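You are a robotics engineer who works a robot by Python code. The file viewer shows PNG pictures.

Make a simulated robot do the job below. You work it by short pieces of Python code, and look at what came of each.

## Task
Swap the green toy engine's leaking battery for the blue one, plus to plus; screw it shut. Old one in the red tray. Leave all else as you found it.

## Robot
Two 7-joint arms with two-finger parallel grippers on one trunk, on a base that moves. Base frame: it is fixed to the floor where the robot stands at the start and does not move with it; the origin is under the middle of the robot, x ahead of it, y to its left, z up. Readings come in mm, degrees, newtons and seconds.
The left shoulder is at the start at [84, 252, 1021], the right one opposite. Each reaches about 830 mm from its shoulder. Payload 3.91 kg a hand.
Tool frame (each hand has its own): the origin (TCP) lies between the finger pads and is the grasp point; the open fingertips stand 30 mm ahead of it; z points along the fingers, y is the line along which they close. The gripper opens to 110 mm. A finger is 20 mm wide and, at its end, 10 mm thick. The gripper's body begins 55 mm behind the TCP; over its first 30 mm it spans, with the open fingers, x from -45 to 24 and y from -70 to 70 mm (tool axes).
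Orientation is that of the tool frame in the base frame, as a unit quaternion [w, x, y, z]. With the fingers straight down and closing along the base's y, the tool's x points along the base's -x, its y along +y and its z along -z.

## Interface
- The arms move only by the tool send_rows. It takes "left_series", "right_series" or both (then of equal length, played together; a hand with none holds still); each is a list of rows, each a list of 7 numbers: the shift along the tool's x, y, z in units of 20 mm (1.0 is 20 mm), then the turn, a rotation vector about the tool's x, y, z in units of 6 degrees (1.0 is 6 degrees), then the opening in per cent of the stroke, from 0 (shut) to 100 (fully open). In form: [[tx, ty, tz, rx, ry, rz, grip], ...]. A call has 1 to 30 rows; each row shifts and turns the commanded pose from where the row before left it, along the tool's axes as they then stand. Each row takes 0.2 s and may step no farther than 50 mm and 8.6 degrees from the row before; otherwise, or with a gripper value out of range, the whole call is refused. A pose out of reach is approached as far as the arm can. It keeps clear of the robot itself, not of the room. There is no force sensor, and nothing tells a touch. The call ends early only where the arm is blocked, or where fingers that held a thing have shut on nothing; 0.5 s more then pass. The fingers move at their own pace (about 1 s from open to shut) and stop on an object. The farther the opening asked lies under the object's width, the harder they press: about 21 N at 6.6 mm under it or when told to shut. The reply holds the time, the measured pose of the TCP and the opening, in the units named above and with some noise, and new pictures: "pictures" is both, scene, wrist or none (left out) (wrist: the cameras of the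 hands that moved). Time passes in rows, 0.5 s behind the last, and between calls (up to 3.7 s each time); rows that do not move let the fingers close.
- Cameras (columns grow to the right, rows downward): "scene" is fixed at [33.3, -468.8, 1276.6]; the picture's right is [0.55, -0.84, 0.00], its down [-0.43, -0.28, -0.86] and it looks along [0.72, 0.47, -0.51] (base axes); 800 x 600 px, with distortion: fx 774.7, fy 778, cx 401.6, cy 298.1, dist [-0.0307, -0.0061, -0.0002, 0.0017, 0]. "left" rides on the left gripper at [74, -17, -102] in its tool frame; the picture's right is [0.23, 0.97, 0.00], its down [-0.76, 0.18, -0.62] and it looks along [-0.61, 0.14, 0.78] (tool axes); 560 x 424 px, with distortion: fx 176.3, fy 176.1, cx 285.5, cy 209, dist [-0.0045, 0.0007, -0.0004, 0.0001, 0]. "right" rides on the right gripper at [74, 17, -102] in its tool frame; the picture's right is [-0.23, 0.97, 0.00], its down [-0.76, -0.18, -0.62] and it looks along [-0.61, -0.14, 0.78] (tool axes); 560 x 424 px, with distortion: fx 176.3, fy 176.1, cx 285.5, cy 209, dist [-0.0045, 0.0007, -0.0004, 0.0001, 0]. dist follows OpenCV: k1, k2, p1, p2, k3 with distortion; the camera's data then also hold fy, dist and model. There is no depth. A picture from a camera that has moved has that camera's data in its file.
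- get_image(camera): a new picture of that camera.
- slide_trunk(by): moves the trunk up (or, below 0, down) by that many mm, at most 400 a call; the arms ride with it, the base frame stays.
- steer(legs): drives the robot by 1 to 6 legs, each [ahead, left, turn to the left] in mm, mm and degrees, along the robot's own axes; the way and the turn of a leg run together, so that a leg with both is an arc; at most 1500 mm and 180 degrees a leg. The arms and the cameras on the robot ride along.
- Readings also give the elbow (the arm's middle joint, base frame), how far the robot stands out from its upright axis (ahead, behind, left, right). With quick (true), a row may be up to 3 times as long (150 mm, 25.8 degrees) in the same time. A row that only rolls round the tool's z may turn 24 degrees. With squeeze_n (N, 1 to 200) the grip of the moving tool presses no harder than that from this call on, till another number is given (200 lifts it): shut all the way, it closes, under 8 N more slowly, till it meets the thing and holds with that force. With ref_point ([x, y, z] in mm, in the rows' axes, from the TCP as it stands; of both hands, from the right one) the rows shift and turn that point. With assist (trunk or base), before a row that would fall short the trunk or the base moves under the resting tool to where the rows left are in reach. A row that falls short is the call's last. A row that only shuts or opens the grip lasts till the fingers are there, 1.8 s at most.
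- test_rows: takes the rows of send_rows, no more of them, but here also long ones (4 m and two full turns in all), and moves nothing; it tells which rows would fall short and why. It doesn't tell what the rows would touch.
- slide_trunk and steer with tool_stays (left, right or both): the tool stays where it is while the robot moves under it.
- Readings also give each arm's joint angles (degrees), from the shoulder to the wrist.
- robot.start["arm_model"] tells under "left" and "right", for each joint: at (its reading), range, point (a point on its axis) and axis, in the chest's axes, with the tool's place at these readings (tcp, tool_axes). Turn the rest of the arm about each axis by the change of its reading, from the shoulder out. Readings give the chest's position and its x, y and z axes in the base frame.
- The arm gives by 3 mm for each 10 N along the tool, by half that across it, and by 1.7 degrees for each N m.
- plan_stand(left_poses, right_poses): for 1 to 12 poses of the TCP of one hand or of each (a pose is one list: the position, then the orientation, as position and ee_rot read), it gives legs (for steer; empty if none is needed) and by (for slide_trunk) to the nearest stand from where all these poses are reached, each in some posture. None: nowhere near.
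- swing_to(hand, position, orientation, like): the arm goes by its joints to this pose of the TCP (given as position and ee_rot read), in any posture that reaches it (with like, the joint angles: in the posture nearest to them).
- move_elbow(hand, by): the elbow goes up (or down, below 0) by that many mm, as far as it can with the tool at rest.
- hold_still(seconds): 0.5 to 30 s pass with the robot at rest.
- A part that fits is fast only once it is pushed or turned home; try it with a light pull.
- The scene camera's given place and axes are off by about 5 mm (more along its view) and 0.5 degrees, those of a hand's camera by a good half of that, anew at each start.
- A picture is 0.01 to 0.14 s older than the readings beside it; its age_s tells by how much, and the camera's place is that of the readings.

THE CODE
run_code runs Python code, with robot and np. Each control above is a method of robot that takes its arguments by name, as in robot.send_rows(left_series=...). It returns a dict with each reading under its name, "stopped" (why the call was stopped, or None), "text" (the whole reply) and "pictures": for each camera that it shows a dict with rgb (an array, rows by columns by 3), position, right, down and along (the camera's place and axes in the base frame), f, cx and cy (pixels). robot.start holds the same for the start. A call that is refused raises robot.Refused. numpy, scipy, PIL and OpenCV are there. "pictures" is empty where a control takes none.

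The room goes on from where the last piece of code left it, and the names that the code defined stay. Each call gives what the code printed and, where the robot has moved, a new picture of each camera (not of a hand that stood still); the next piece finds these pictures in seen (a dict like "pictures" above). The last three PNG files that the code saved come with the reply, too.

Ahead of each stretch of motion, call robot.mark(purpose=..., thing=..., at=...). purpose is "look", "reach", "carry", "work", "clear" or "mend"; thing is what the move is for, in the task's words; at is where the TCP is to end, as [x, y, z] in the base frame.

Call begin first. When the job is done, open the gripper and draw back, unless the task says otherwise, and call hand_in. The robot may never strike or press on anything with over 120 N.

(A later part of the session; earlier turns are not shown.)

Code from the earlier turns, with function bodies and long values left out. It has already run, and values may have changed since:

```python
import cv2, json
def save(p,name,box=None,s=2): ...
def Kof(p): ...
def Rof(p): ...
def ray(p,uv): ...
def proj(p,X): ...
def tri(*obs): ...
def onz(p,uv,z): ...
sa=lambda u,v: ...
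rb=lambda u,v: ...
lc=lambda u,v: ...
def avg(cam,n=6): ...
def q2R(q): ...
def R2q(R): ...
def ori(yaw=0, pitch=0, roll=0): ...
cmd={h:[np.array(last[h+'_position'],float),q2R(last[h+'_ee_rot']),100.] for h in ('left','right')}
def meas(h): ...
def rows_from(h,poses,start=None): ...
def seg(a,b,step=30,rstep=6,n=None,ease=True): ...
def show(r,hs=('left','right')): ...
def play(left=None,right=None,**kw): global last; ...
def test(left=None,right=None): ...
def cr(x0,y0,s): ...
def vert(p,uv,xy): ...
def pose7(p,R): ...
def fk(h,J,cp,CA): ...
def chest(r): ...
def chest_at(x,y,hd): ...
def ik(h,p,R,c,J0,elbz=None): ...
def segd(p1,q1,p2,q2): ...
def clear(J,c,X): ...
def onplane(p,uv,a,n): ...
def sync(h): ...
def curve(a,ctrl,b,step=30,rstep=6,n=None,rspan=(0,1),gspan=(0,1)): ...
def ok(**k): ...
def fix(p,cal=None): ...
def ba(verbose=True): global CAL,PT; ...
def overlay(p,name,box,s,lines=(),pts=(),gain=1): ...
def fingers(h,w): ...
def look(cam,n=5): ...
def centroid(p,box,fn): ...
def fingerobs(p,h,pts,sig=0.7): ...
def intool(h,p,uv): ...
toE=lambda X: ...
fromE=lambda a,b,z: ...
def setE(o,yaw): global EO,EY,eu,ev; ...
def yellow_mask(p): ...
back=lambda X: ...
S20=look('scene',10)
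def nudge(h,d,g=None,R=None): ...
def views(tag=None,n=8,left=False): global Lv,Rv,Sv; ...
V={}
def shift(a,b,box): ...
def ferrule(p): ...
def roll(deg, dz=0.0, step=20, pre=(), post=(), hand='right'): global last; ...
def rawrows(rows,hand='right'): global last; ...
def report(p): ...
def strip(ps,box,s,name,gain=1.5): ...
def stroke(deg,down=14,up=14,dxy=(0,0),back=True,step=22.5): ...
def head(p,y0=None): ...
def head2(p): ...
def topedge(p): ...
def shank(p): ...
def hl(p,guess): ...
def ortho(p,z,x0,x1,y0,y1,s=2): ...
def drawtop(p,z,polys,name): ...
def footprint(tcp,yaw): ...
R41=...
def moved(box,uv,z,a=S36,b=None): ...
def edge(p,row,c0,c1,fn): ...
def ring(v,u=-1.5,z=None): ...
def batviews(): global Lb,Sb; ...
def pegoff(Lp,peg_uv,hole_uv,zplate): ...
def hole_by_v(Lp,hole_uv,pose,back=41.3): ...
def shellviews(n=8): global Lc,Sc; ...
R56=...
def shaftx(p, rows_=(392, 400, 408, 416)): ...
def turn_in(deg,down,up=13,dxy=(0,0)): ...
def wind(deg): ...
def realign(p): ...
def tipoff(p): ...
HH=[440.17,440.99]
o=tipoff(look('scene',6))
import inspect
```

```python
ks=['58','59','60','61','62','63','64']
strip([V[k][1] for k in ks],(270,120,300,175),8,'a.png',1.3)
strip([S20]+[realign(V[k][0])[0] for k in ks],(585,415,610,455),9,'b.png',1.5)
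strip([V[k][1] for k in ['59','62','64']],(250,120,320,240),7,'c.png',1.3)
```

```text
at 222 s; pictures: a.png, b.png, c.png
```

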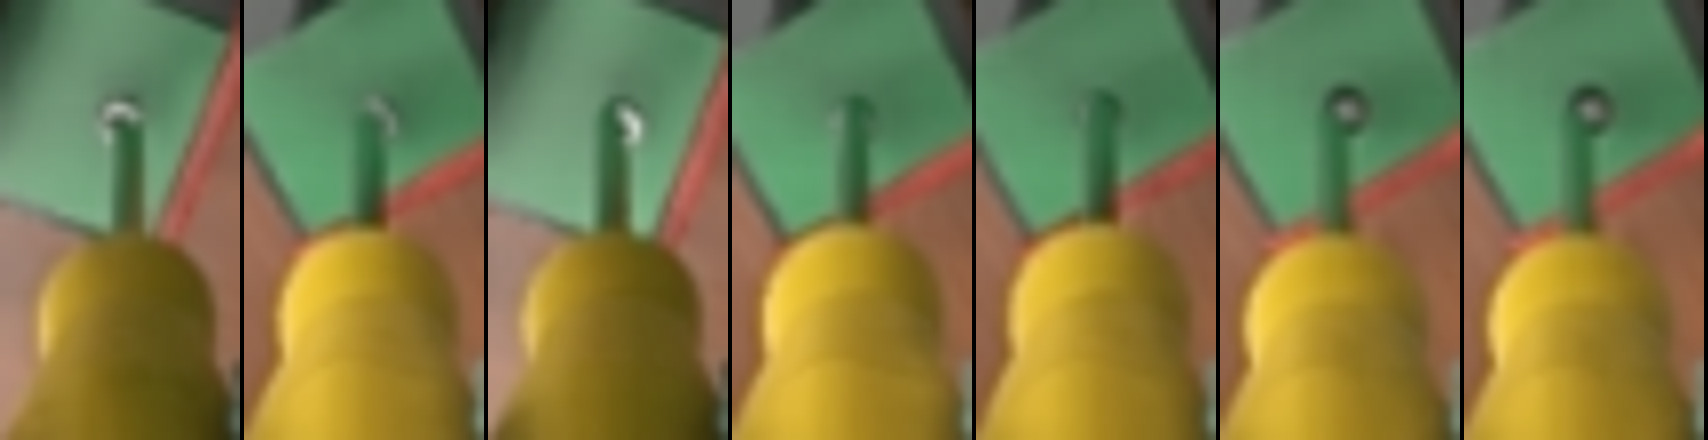

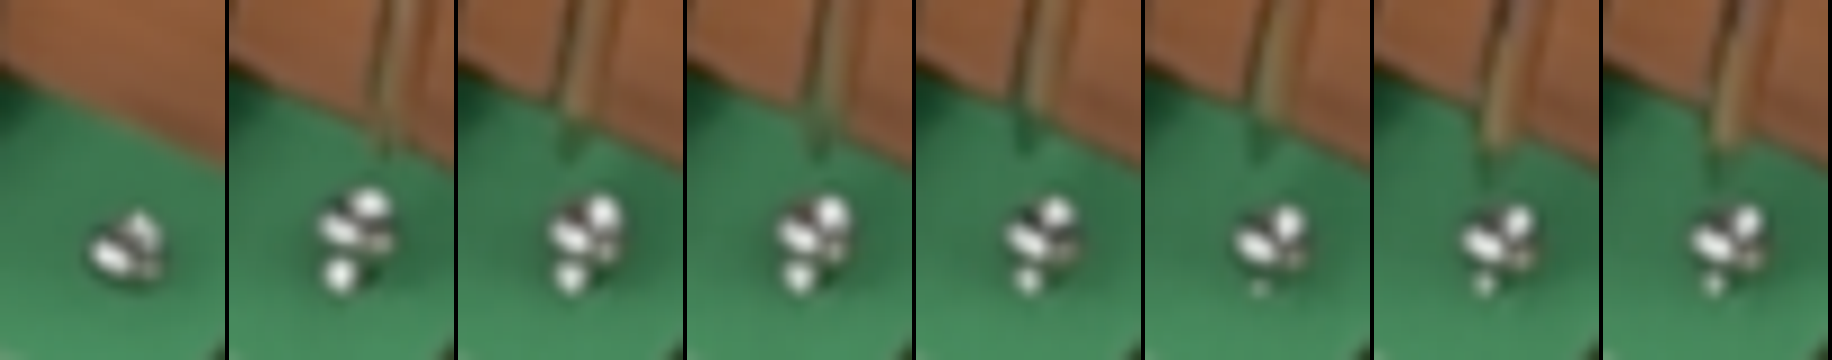

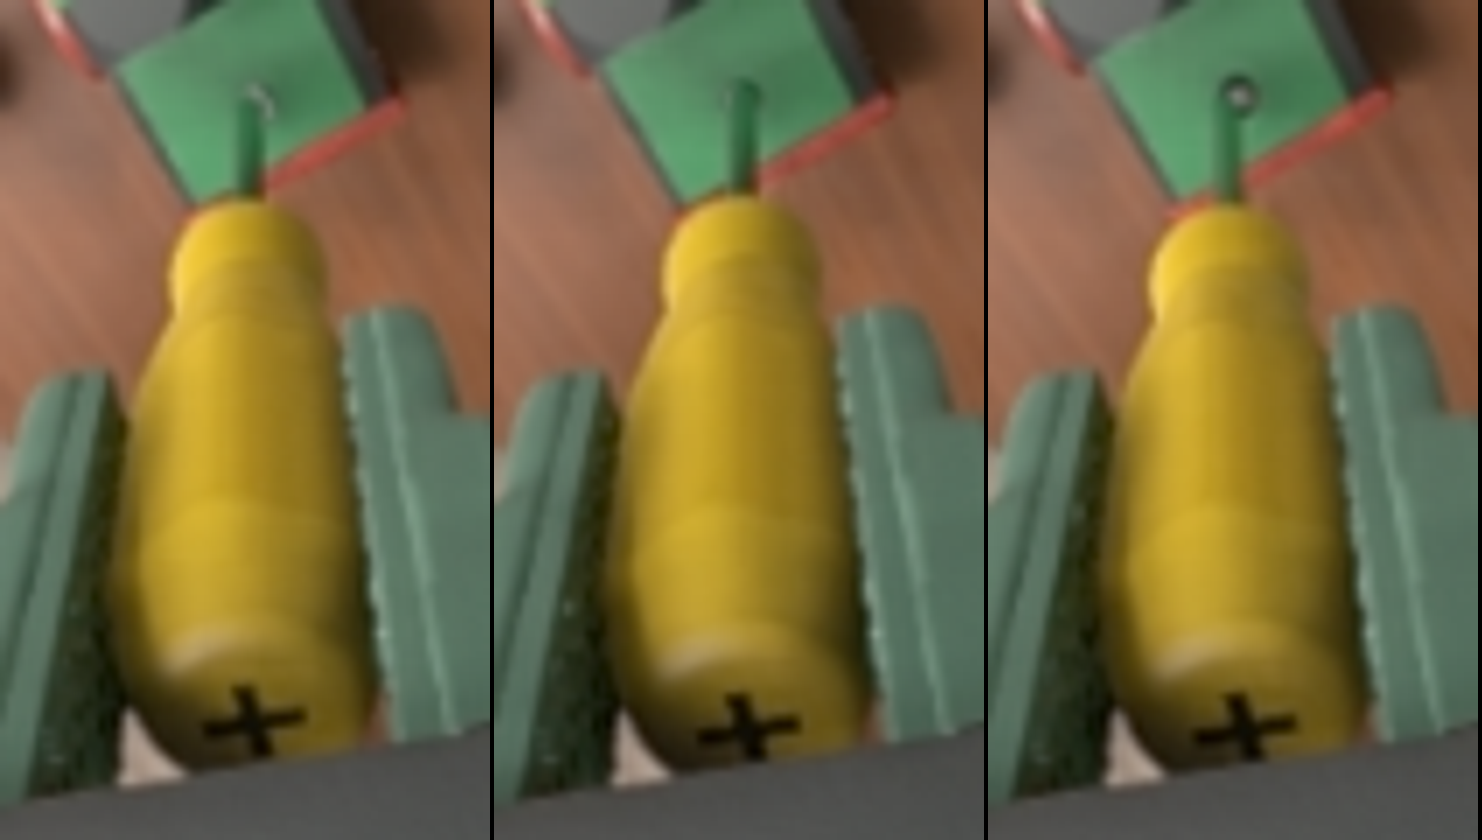

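```python
def ymask(p):
    im=p['rgb'].astype(float);return np.clip(((np.minimum(im[...,0],im[...,1]*1.2)-im[...,2])/(im.mean(2)+20)-0.45)/0.35,0,1)
for k in ['57','58','59','60','61','62','63','64']:
    p=V[k][1];m=ymask(p)
    # lower end of the handle
    top=160-m[140:160,283:288].sum(0).mean(); w=m[155:162,268:303].mean(0);cx_=(w*np.arange(268,303)).sum()/w.sum()
    g=p['rgb'].astype(float)[214:229,276:297,0];bg=cv2.morphologyEx(p['rgb'][...,0],cv2.MORPH_CLOSE,np.ones((7,7),np.uint8)).astype(float)[214:229,276:297]
    w=np.clip((bg-g)/bg-0.15,0,1);yy,xx=np.mgrid[214:229,276:297]
    print(k,round(top,2),round(cx_,2),round((w*xx).sum()/w.sum(),2),round((w*yy).sum()/w.sum(),2),shaftx(V[k][0]))
strip([V[k][0] for k in ['59','61','62','64']],(580,250,660,455),5,'a.png',1.6)
```

```text
57 148.38 286.75 286.62 220.79 [601.51, 600.25, 598.87, 597.39]
58 149.42 285.15 285.09 220.24 [605.6, 604.33, 602.81, 601.38]
59 147.73 284.51 284.7 223.19 [601.33, 600.07, 598.34, 596.45]
60 148.98 284.85 284.44 221.03 [602.87, 601.34, 600.18, 598.76]
61 147.34 284.15 284.81 224.05 [601.5, 600.2, 598.38, 596.47]
62 147.1 284.49 284.3 224.41 [602.42, 600.59, 598.9, 597.27]
63 148.45 283.46 284.4 224.51 [602.9, 601.21, 599.95, 598.04]
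64 148.43 283.46 284.42 224.5 [602.89, 601.25, 599.89, 598.04]
at 222 s; pictures: a.png
```

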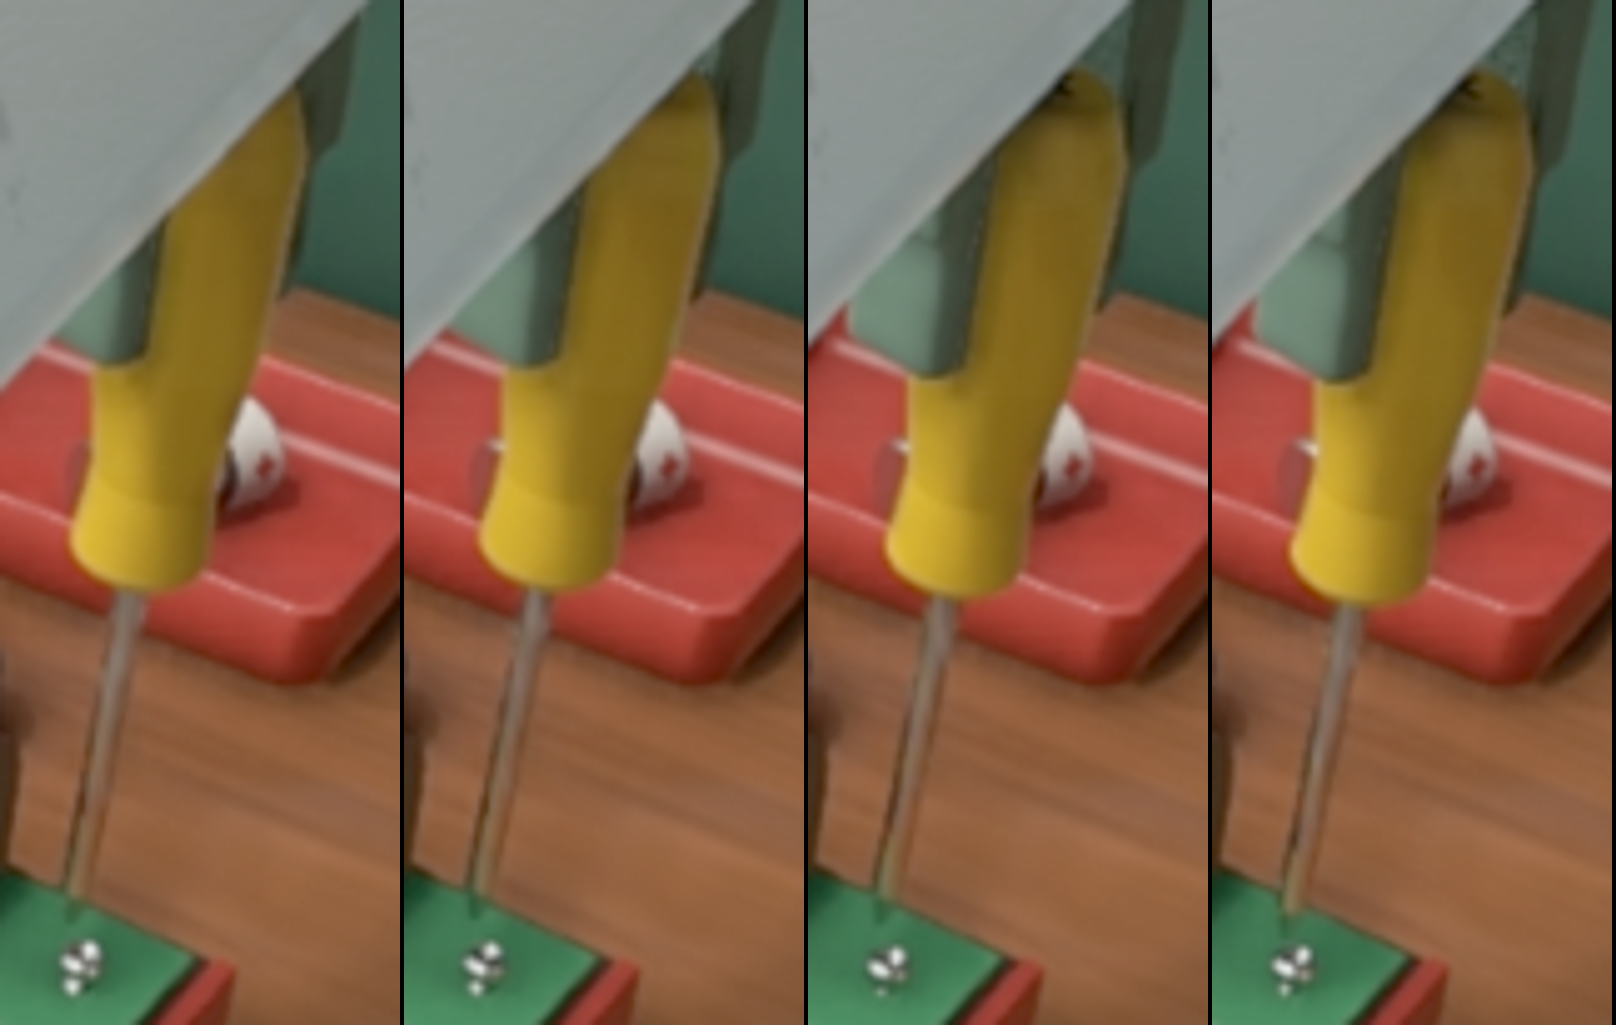

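```python
robot.mark(purpose="work",thing="screw of the green toy engine",at=[631,-305,926])
ECC=np.array([-6.2,-1.7,165.])
wind(240)
views('65',10);print(tipoff(Sv),cmd['right'][0],cmd['right'][1].as_matrix())
```

```text
Traceback (most recent call last):
  File "code98", line 3, in <module>
    wind(240)
    ~~~~^^^^^
  File "code89", line 10, in wind
    n=int(np.ceil(deg/23.9));return rawrows([[0,0,0,0,0,-deg/n/6,0]]*n)
                                    ~~~~~~~^^^^^^^^^^^^^^^^^^^^^^^^^^^^
  File "code50", line 14, in rawrows
    r=robot.send_rows(right_series=rows,ref_point=list(map(float,ECC)));last=r
Refused: row 1 steps farther than a row can; nothing moved
at 222 s; pictures: scene
```

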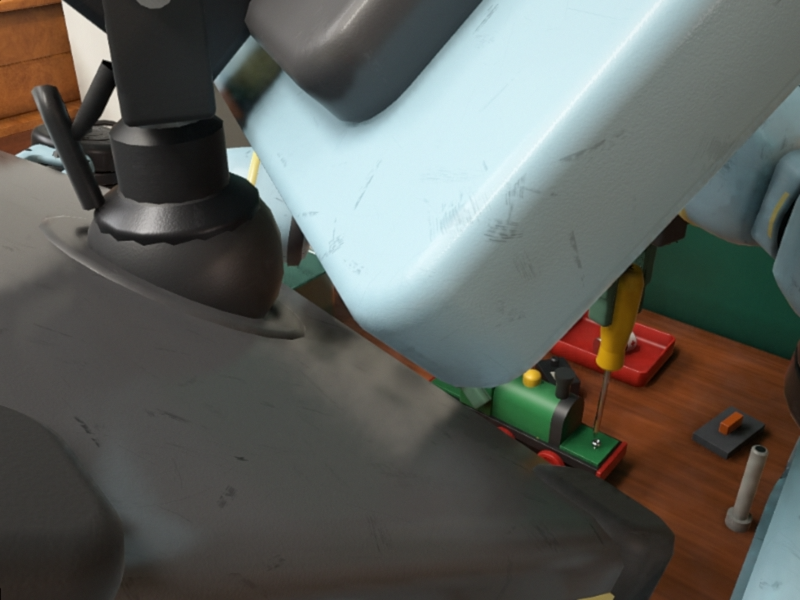

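```python
def rstep(): return min(23.9,np.degrees(1.85/np.hypot(*ECC[:2])))
def wind(deg):
    n=int(np.ceil(deg/rstep()));return rawrows([[0,0,0,0,0,-deg/n/6,0]]*n)
wind(240)
views('65',10);print(tipoff(Sv),cmd['right'][0],cmd['right'][1].as_matrix())
```

```text
t 225.8 stopped None
  left [ 643.3 -172.   792.6] err [ 0.7 -1.7  2.1] rot err [ 0.1  0.1 -0.4] w 51.5 J [112.3, 58.7, -92.3, 98.1, 126.2, -45.7, -63.1] elb [470.2, 204.1, 982.4]
  right [ 626.6 -315.   938.2] err [-2.4 -1.1 -0.7] rot err [ 0.1 -0.1 -0.2] w 26.9 J [131.0, -5.0, -79.8, 57.8, 90.5, -101.4, -79.1] elb [400.7, -518.3, 1068.2]
6.25 [ 629.  -313.9  938.9] [[ 0.6 -0.8  0. ]
 [-0.8 -0.6  0. ]
 [-0.   0.  -1. ]]
at 226 s; pictures: scene, right, v.png
```

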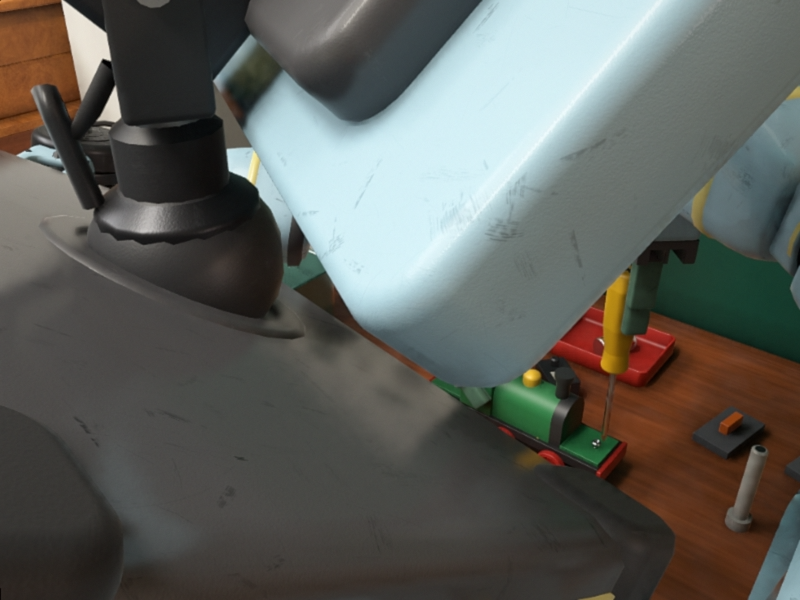

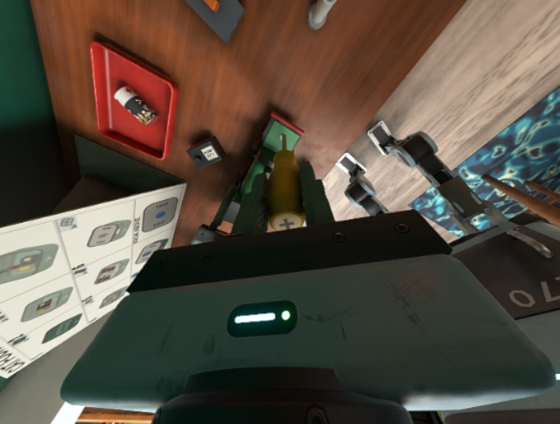

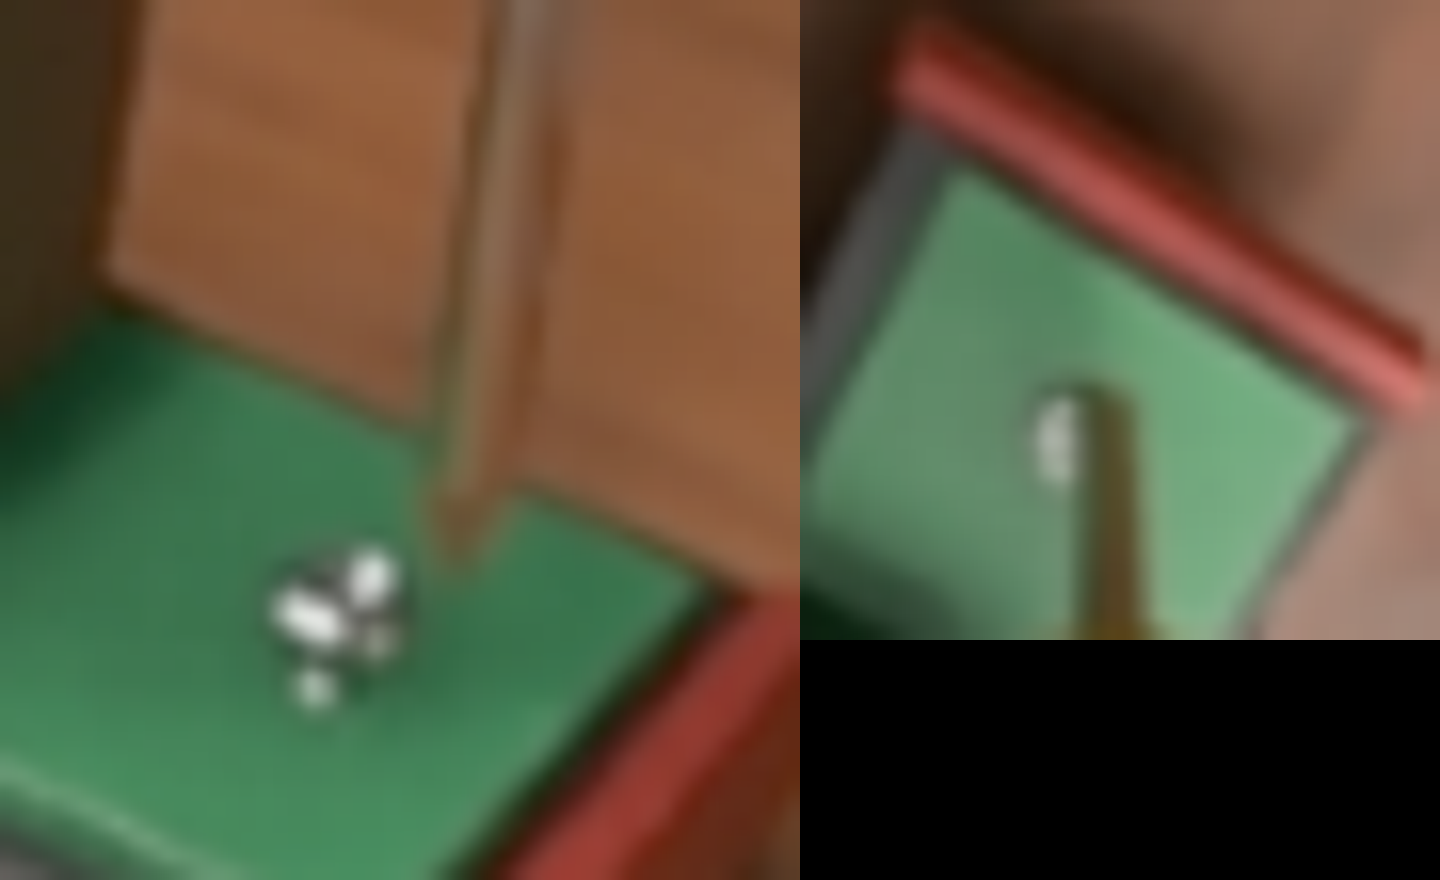

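```python
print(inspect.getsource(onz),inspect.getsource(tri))
for k,uvs,uvt in (('64',(285.3,133.2),(283.8,134.3)),('65',(281.8,136.9),(283.6,134.3))):
    S_,R_,m=V[k];f=fix(R_)
    sc=onz(f,uvs,m[0][2]-172);tp=onz(f,uvt,m[0][2]-165)
    print(k,'screw',sc,'tool',m[1].inv().apply(sc-m[0]),'tip',tp,m[1].inv().apply(tp-m[0]))
S_,R_,m=V['65']
overlay(R_,'a.png',(272,124,296,148),36,gain=1.0)
overlay(S_,'b.png',(586,424,614,452),32,gain=1.5)
```

```text
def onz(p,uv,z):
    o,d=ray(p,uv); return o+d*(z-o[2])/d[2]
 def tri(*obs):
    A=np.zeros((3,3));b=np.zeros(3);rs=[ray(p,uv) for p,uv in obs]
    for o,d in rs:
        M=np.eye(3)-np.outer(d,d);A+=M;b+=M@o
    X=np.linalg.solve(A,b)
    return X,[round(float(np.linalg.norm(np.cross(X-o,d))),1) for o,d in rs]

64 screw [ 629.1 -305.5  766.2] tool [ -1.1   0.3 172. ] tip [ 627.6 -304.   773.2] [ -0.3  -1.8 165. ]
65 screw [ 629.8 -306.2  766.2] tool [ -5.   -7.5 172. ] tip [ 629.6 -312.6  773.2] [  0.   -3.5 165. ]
at 226 s; pictures: a.png, b.png
```

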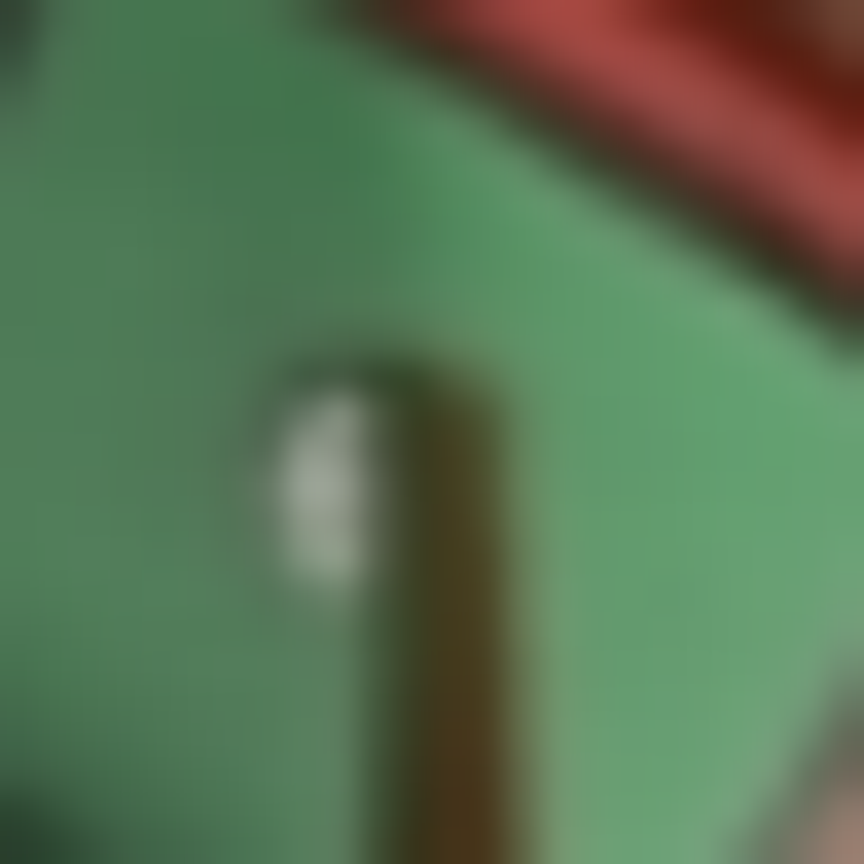

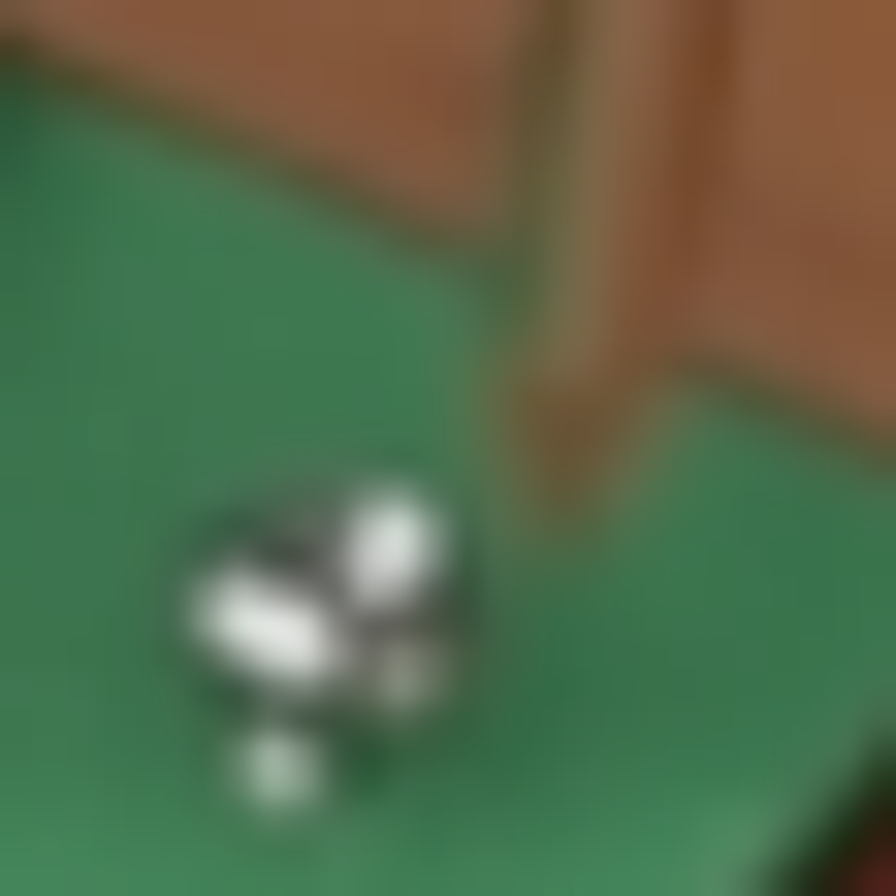

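```python
fS=fix(V['65'][0])
hd=np.array([629.5,-305.9,766.]);
for z in (764,766,768,770,772):print(z,proj(fS,np.array([[629.5,-305.9,z],[629.2,-312.4,z]])))
```

```text
764 [[596.6 439.4]
 [602.8 442. ]]
766 [[596.9 437.8]
 [603.  440.4]]
768 [[597.1 436.3]
 [603.3 438.8]]
770 [[597.4 434.7]
 [603.6 437.3]]
772 [[597.6 433.1]
 [603.9 435.7]]
at 226 s; pictures: none, as the robot has not moved
```

```python
ECC=np.array([-1.6,-2.6,165.])
play(right=[nudge('right',d) for d in ([0.2,4.5,0],[0.3,6.4,-0.7],[0.3,6.4,-4],[0.3,6.4,-8],[0.3,6.4,-10])])
views('66',10);print(tipoff(Sv))
```

```text
t 227.1 stopped None
  right [ 626.9 -308.8  930.9] err [-2.4 -1.3  2. ] rot err [ 0.1 -0.2 -0.3] w 27.0 J [130.4, -6.2, -80.0, 56.9, 89.8, -100.9, -78.9] elb [402.4, -514.0, 1064.0]
-0.57
at 227 s; pictures: scene, right, v.png
```

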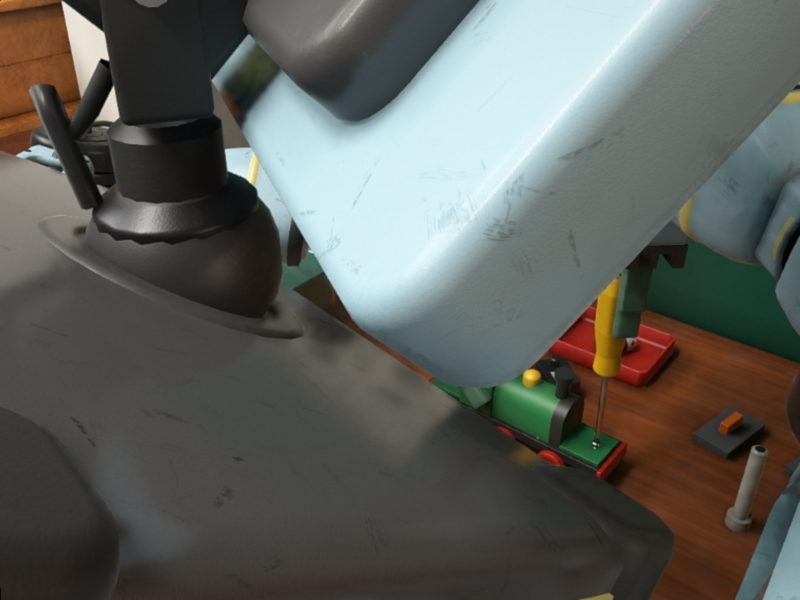

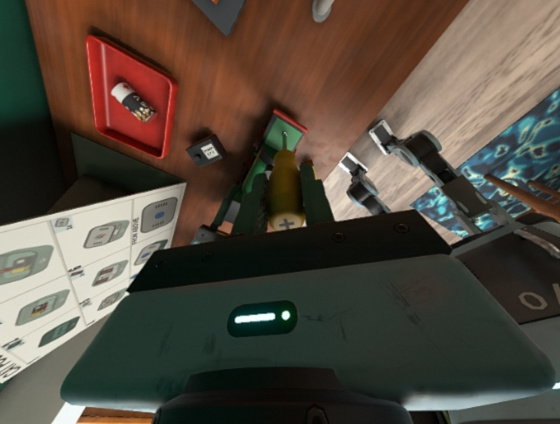

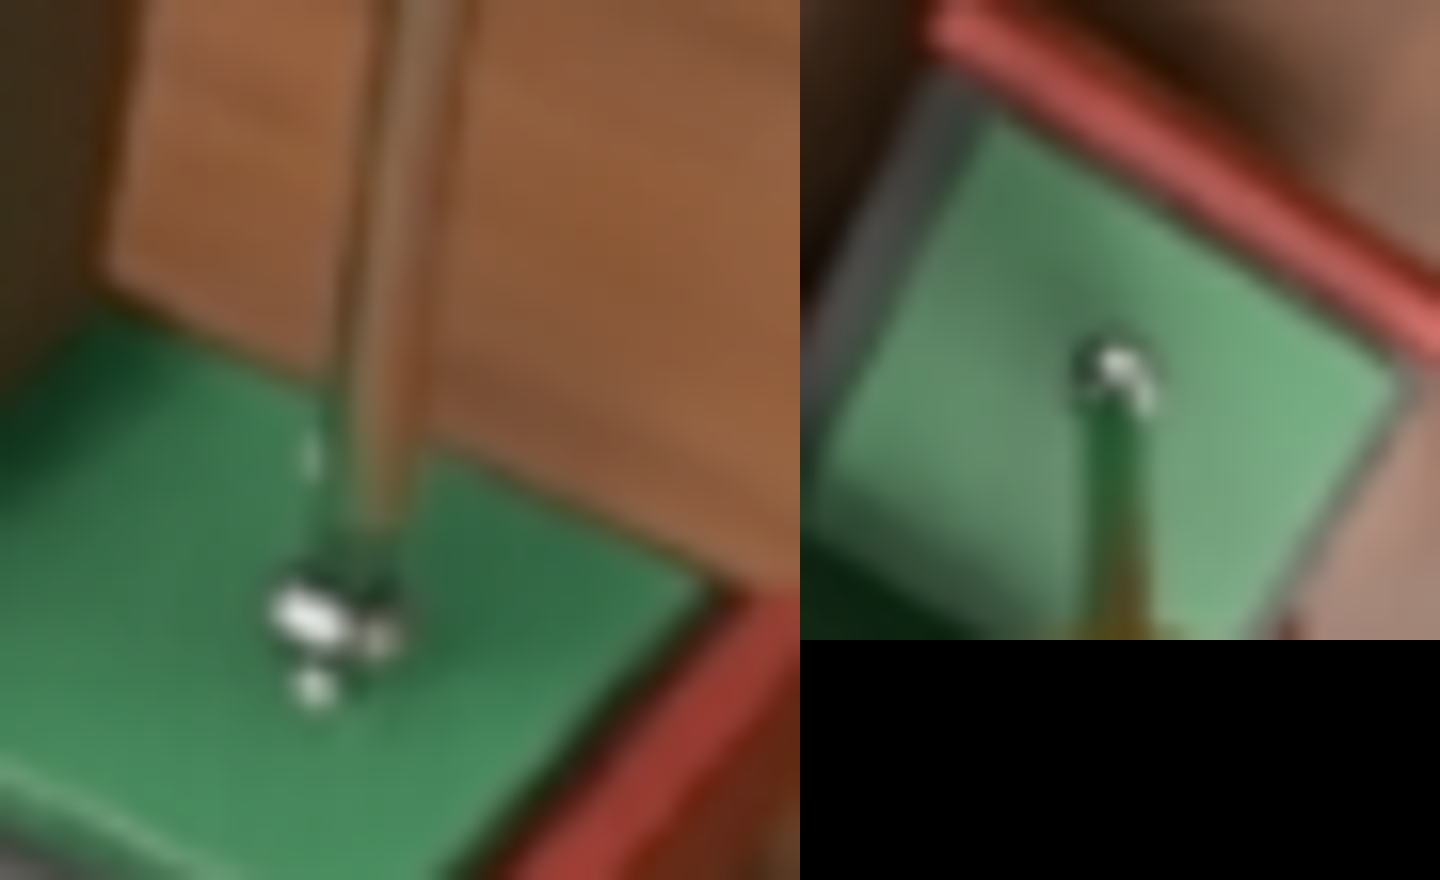

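```python
def cw(deg,pre=0.):
    n=int(np.ceil(deg/rstep()))
    return rawrows(([[0,0,pre/20,0,0,0,0]] if pre else [])+[[0,0,0,0,0,deg/n/6,0]]*n)
q,s=realign(Sv);print(hl(q,442),s)
cw(243,1.6)
views('67',10);print(tipoff(Sv));q,s=realign(Sv);print(hl(q,442),s)
```

```text
441.84 (-3.05, 0.95, 1.0)
t 229.8 stopped None
  left [ 643.  -172.   792.6] err [ 0.4 -1.7  2.1] rot err [0.1 0.2 0.1] w 51.5 J [112.3, 58.7, -92.3, 98.1, 126.1, -45.6, -62.9] elb [470.2, 204.1, 982.4]
  right [ 631.8 -305.1  931.4] err [-1.7 -0.8  4.1] rot err [-0.2  0.1  0.1] w 26.9 J [132.3, -7.4, -83.6, 54.4, 93.2, -99.1, 162.6] elb [403.0, -506.1, 1070.1]
1.3
442.33 (-3.01, 1.0, 1.0)
at 230 s; pictures: scene, right, v.png
```

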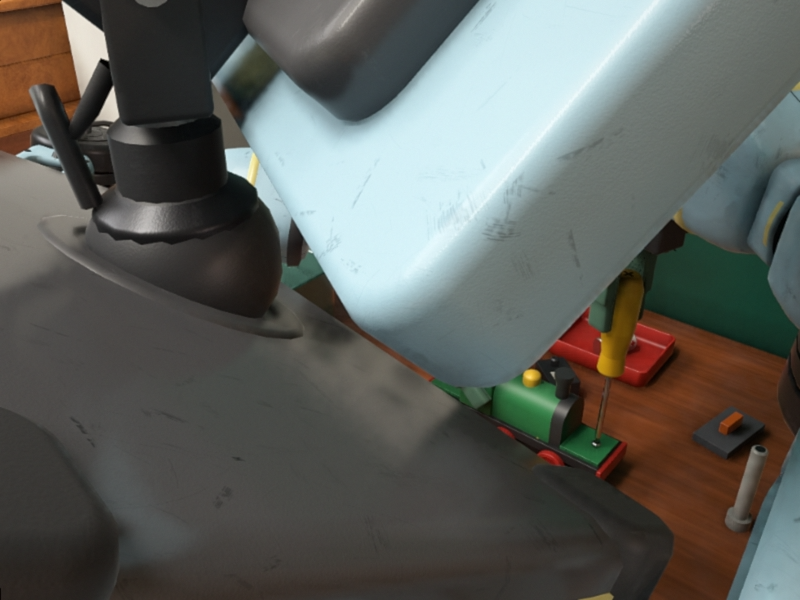

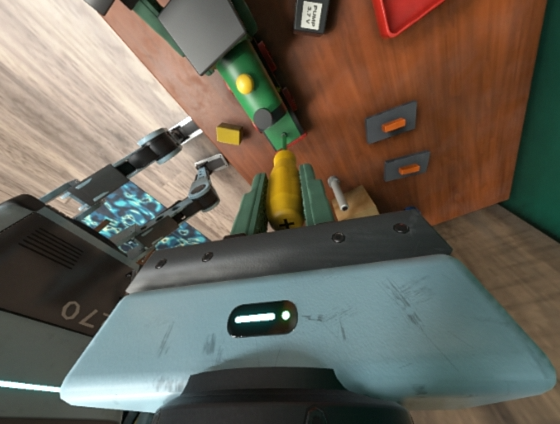

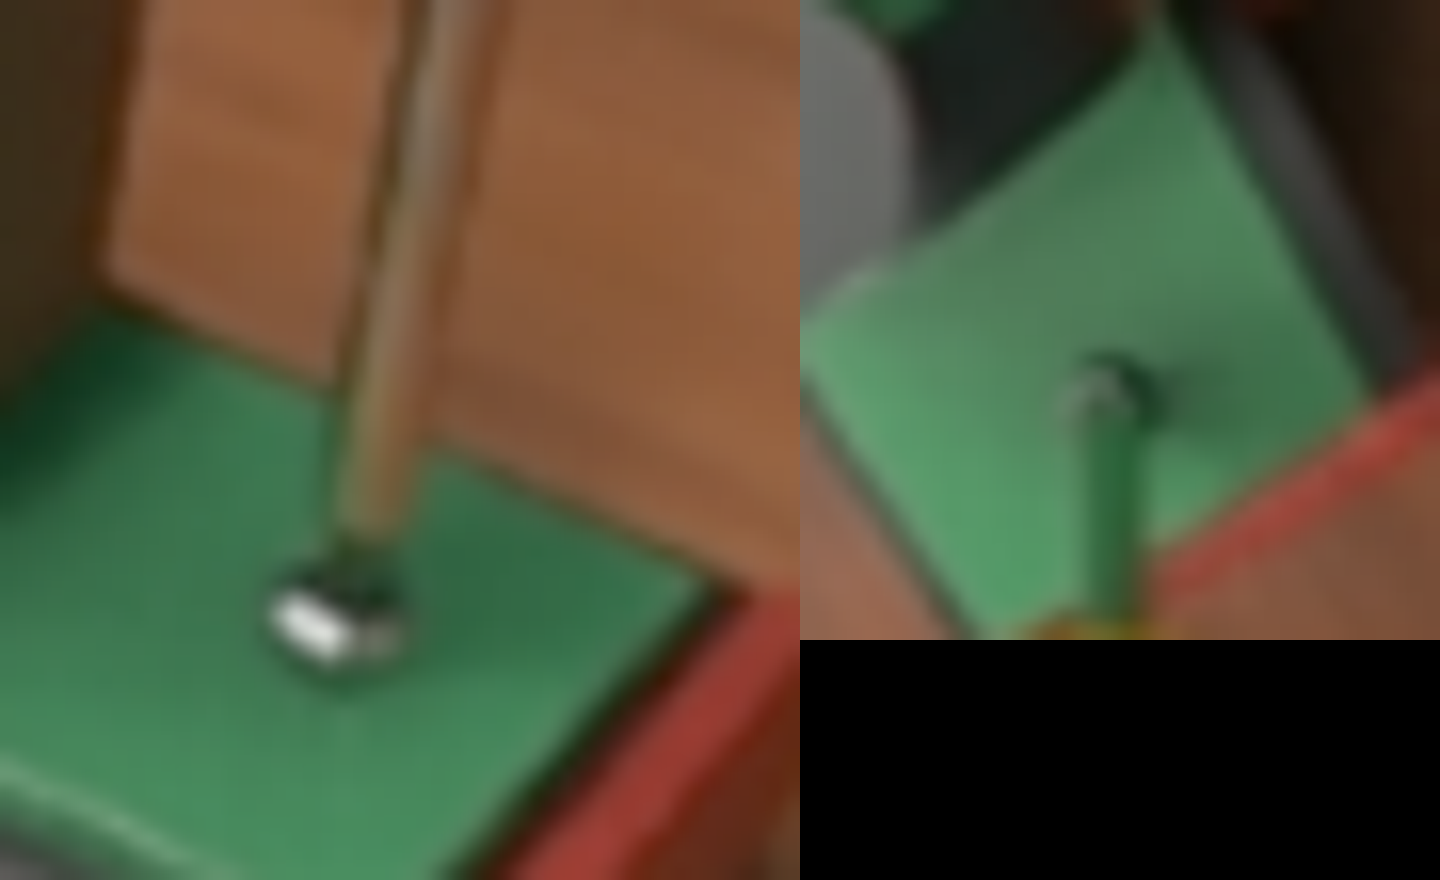

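```python
n=int(np.ceil(315/rstep()))
rawrows([[0,0,-6/20,0,0,0,0],[0,0,-4.5/20,0,0,0,0]]+[[0,0,0,0,0,-315/n/6,0]]*n)
views('68',10);print(tipoff(Sv));q,s=realign(Sv);print(hl(q,442),s,cmd['right'][1].as_matrix())
```

```text
t 233.7 stopped None
  left [ 643.2 -172.   792.6] err [ 0.6 -1.7  2.1] rot err [ 0.   0.1 -0.1] w 51.5 J [112.9, 58.9, -92.2, 98.5, 126.0, -45.9, -62.5] elb [471.3, 206.9, 976.6]
  right [ 631.5 -308.2  937.6] err [-1.3 -1.6 -0.2] rot err [-0.  -0.  -0.2] w 26.9 J [131.6, -7.3, -79.3, 54.2, 90.1, -102.0, -152.4] elb [402.1, -503.0, 1064.8]
0.93
442.41 (-3.07, 0.99, 1.0) [[ 0.9  0.3 -0. ]
 [ 0.3 -0.9  0. ]
 [ 0.  -0.  -1. ]]
at 234 s; pictures: scene, right, v.png
```

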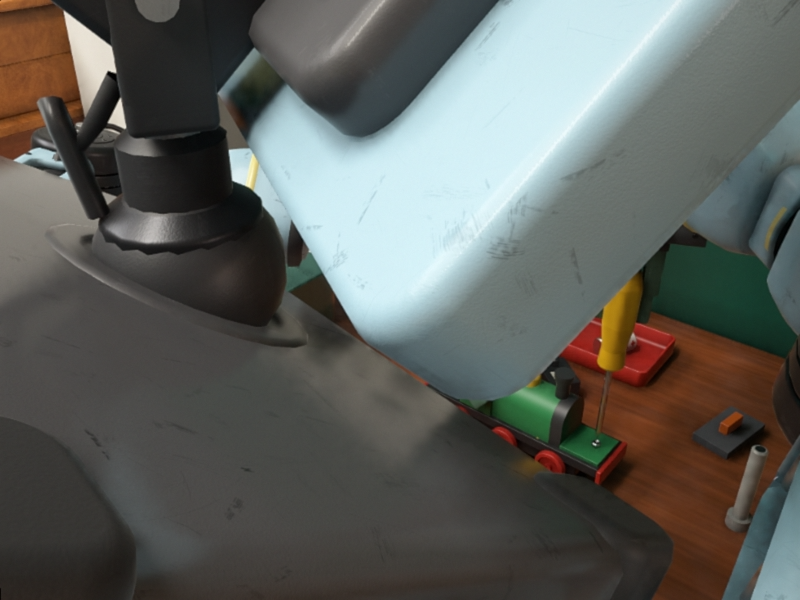

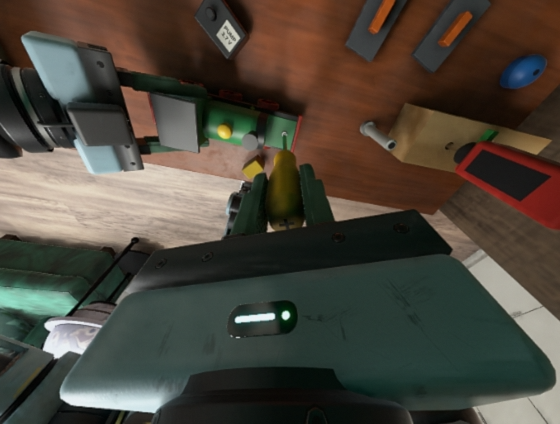

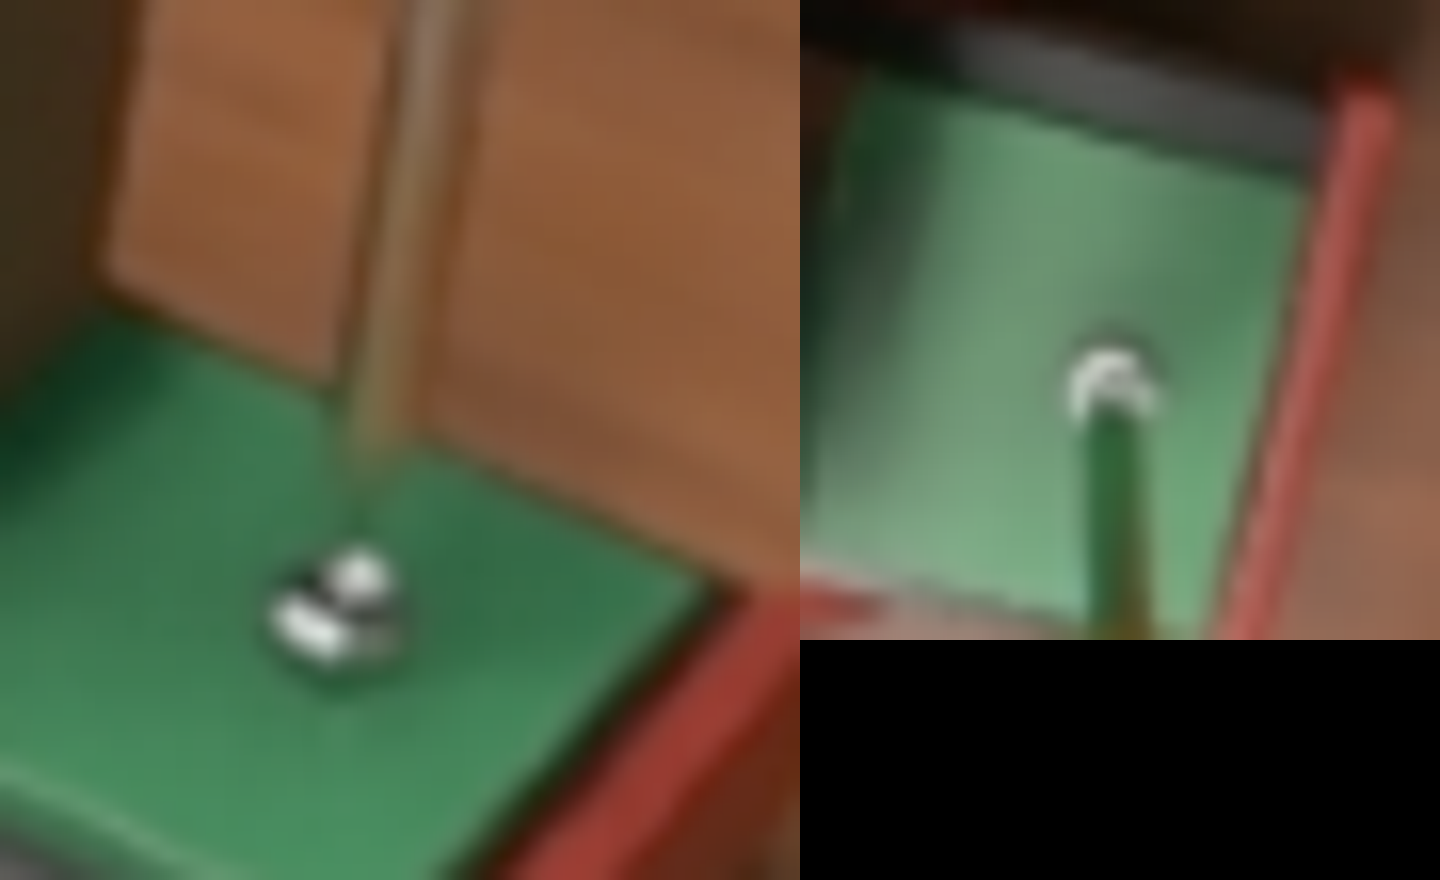

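```python
play(right=[nudge('right',d) for d in ([-0.9,0.2,-3],[-0.9,0.2,-8],[-0.9,0.2,-11])])
views('69',6);t_=tipoff(Sv);q,s=realign(Sv);print(t_,hl(q,442),s)
if abs(t_)<1.8:
    cw(160)
    views('70',10);print(tipoff(Sv));q,s=realign(Sv);print(hl(q,442.5),s)
    strip([S20]+[realign(V[k][0])[0] for k in ['66','67','68','69','70']],(585,425,610,455),11,'b.png',1.5)
    strip([V[k][1] for k in ['66','67','68','69','70']],(265,125,305,235),7,'a.png',1.5)
```

```text
t 234.5 stopped None
  right [ 630.6 -306.8  931.4] err [-1.3 -0.4  4.6] rot err [-0.2 -0.2 -0.2] w 26.8 J [131.2, -7.0, -81.0, 55.3, 90.7, -100.5, -151.7] elb [405.1, -507.1, 1064.4]
0.52 442.43 (-3.04, 1.01, 1.0)
t 236.3 stopped None
  left [ 643.  -171.9  792.6] err [ 0.4 -1.6  2.1] rot err [ 0.1  0.1 -0.1] w 51.5 J [112.4, 58.8, -92.3, 98.2, 126.0, -45.7, -62.8] elb [468.4, 207.2, 979.5]
  right [ 626.2 -304.8  931.2] err [-0.4 -1.4  4.4] rot err [-0.6 -0.6  0. ] w 26.8 J [130.6, -6.6, -80.2, 57.4, 89.4, -101.1, 9.6] elb [404.9, -509.3, 1063.1]
-1.23
442.58 (-3.13, 1.03, 1.0)
at 236 s; pictures: scene, right, v.png, b.png, a.png
```

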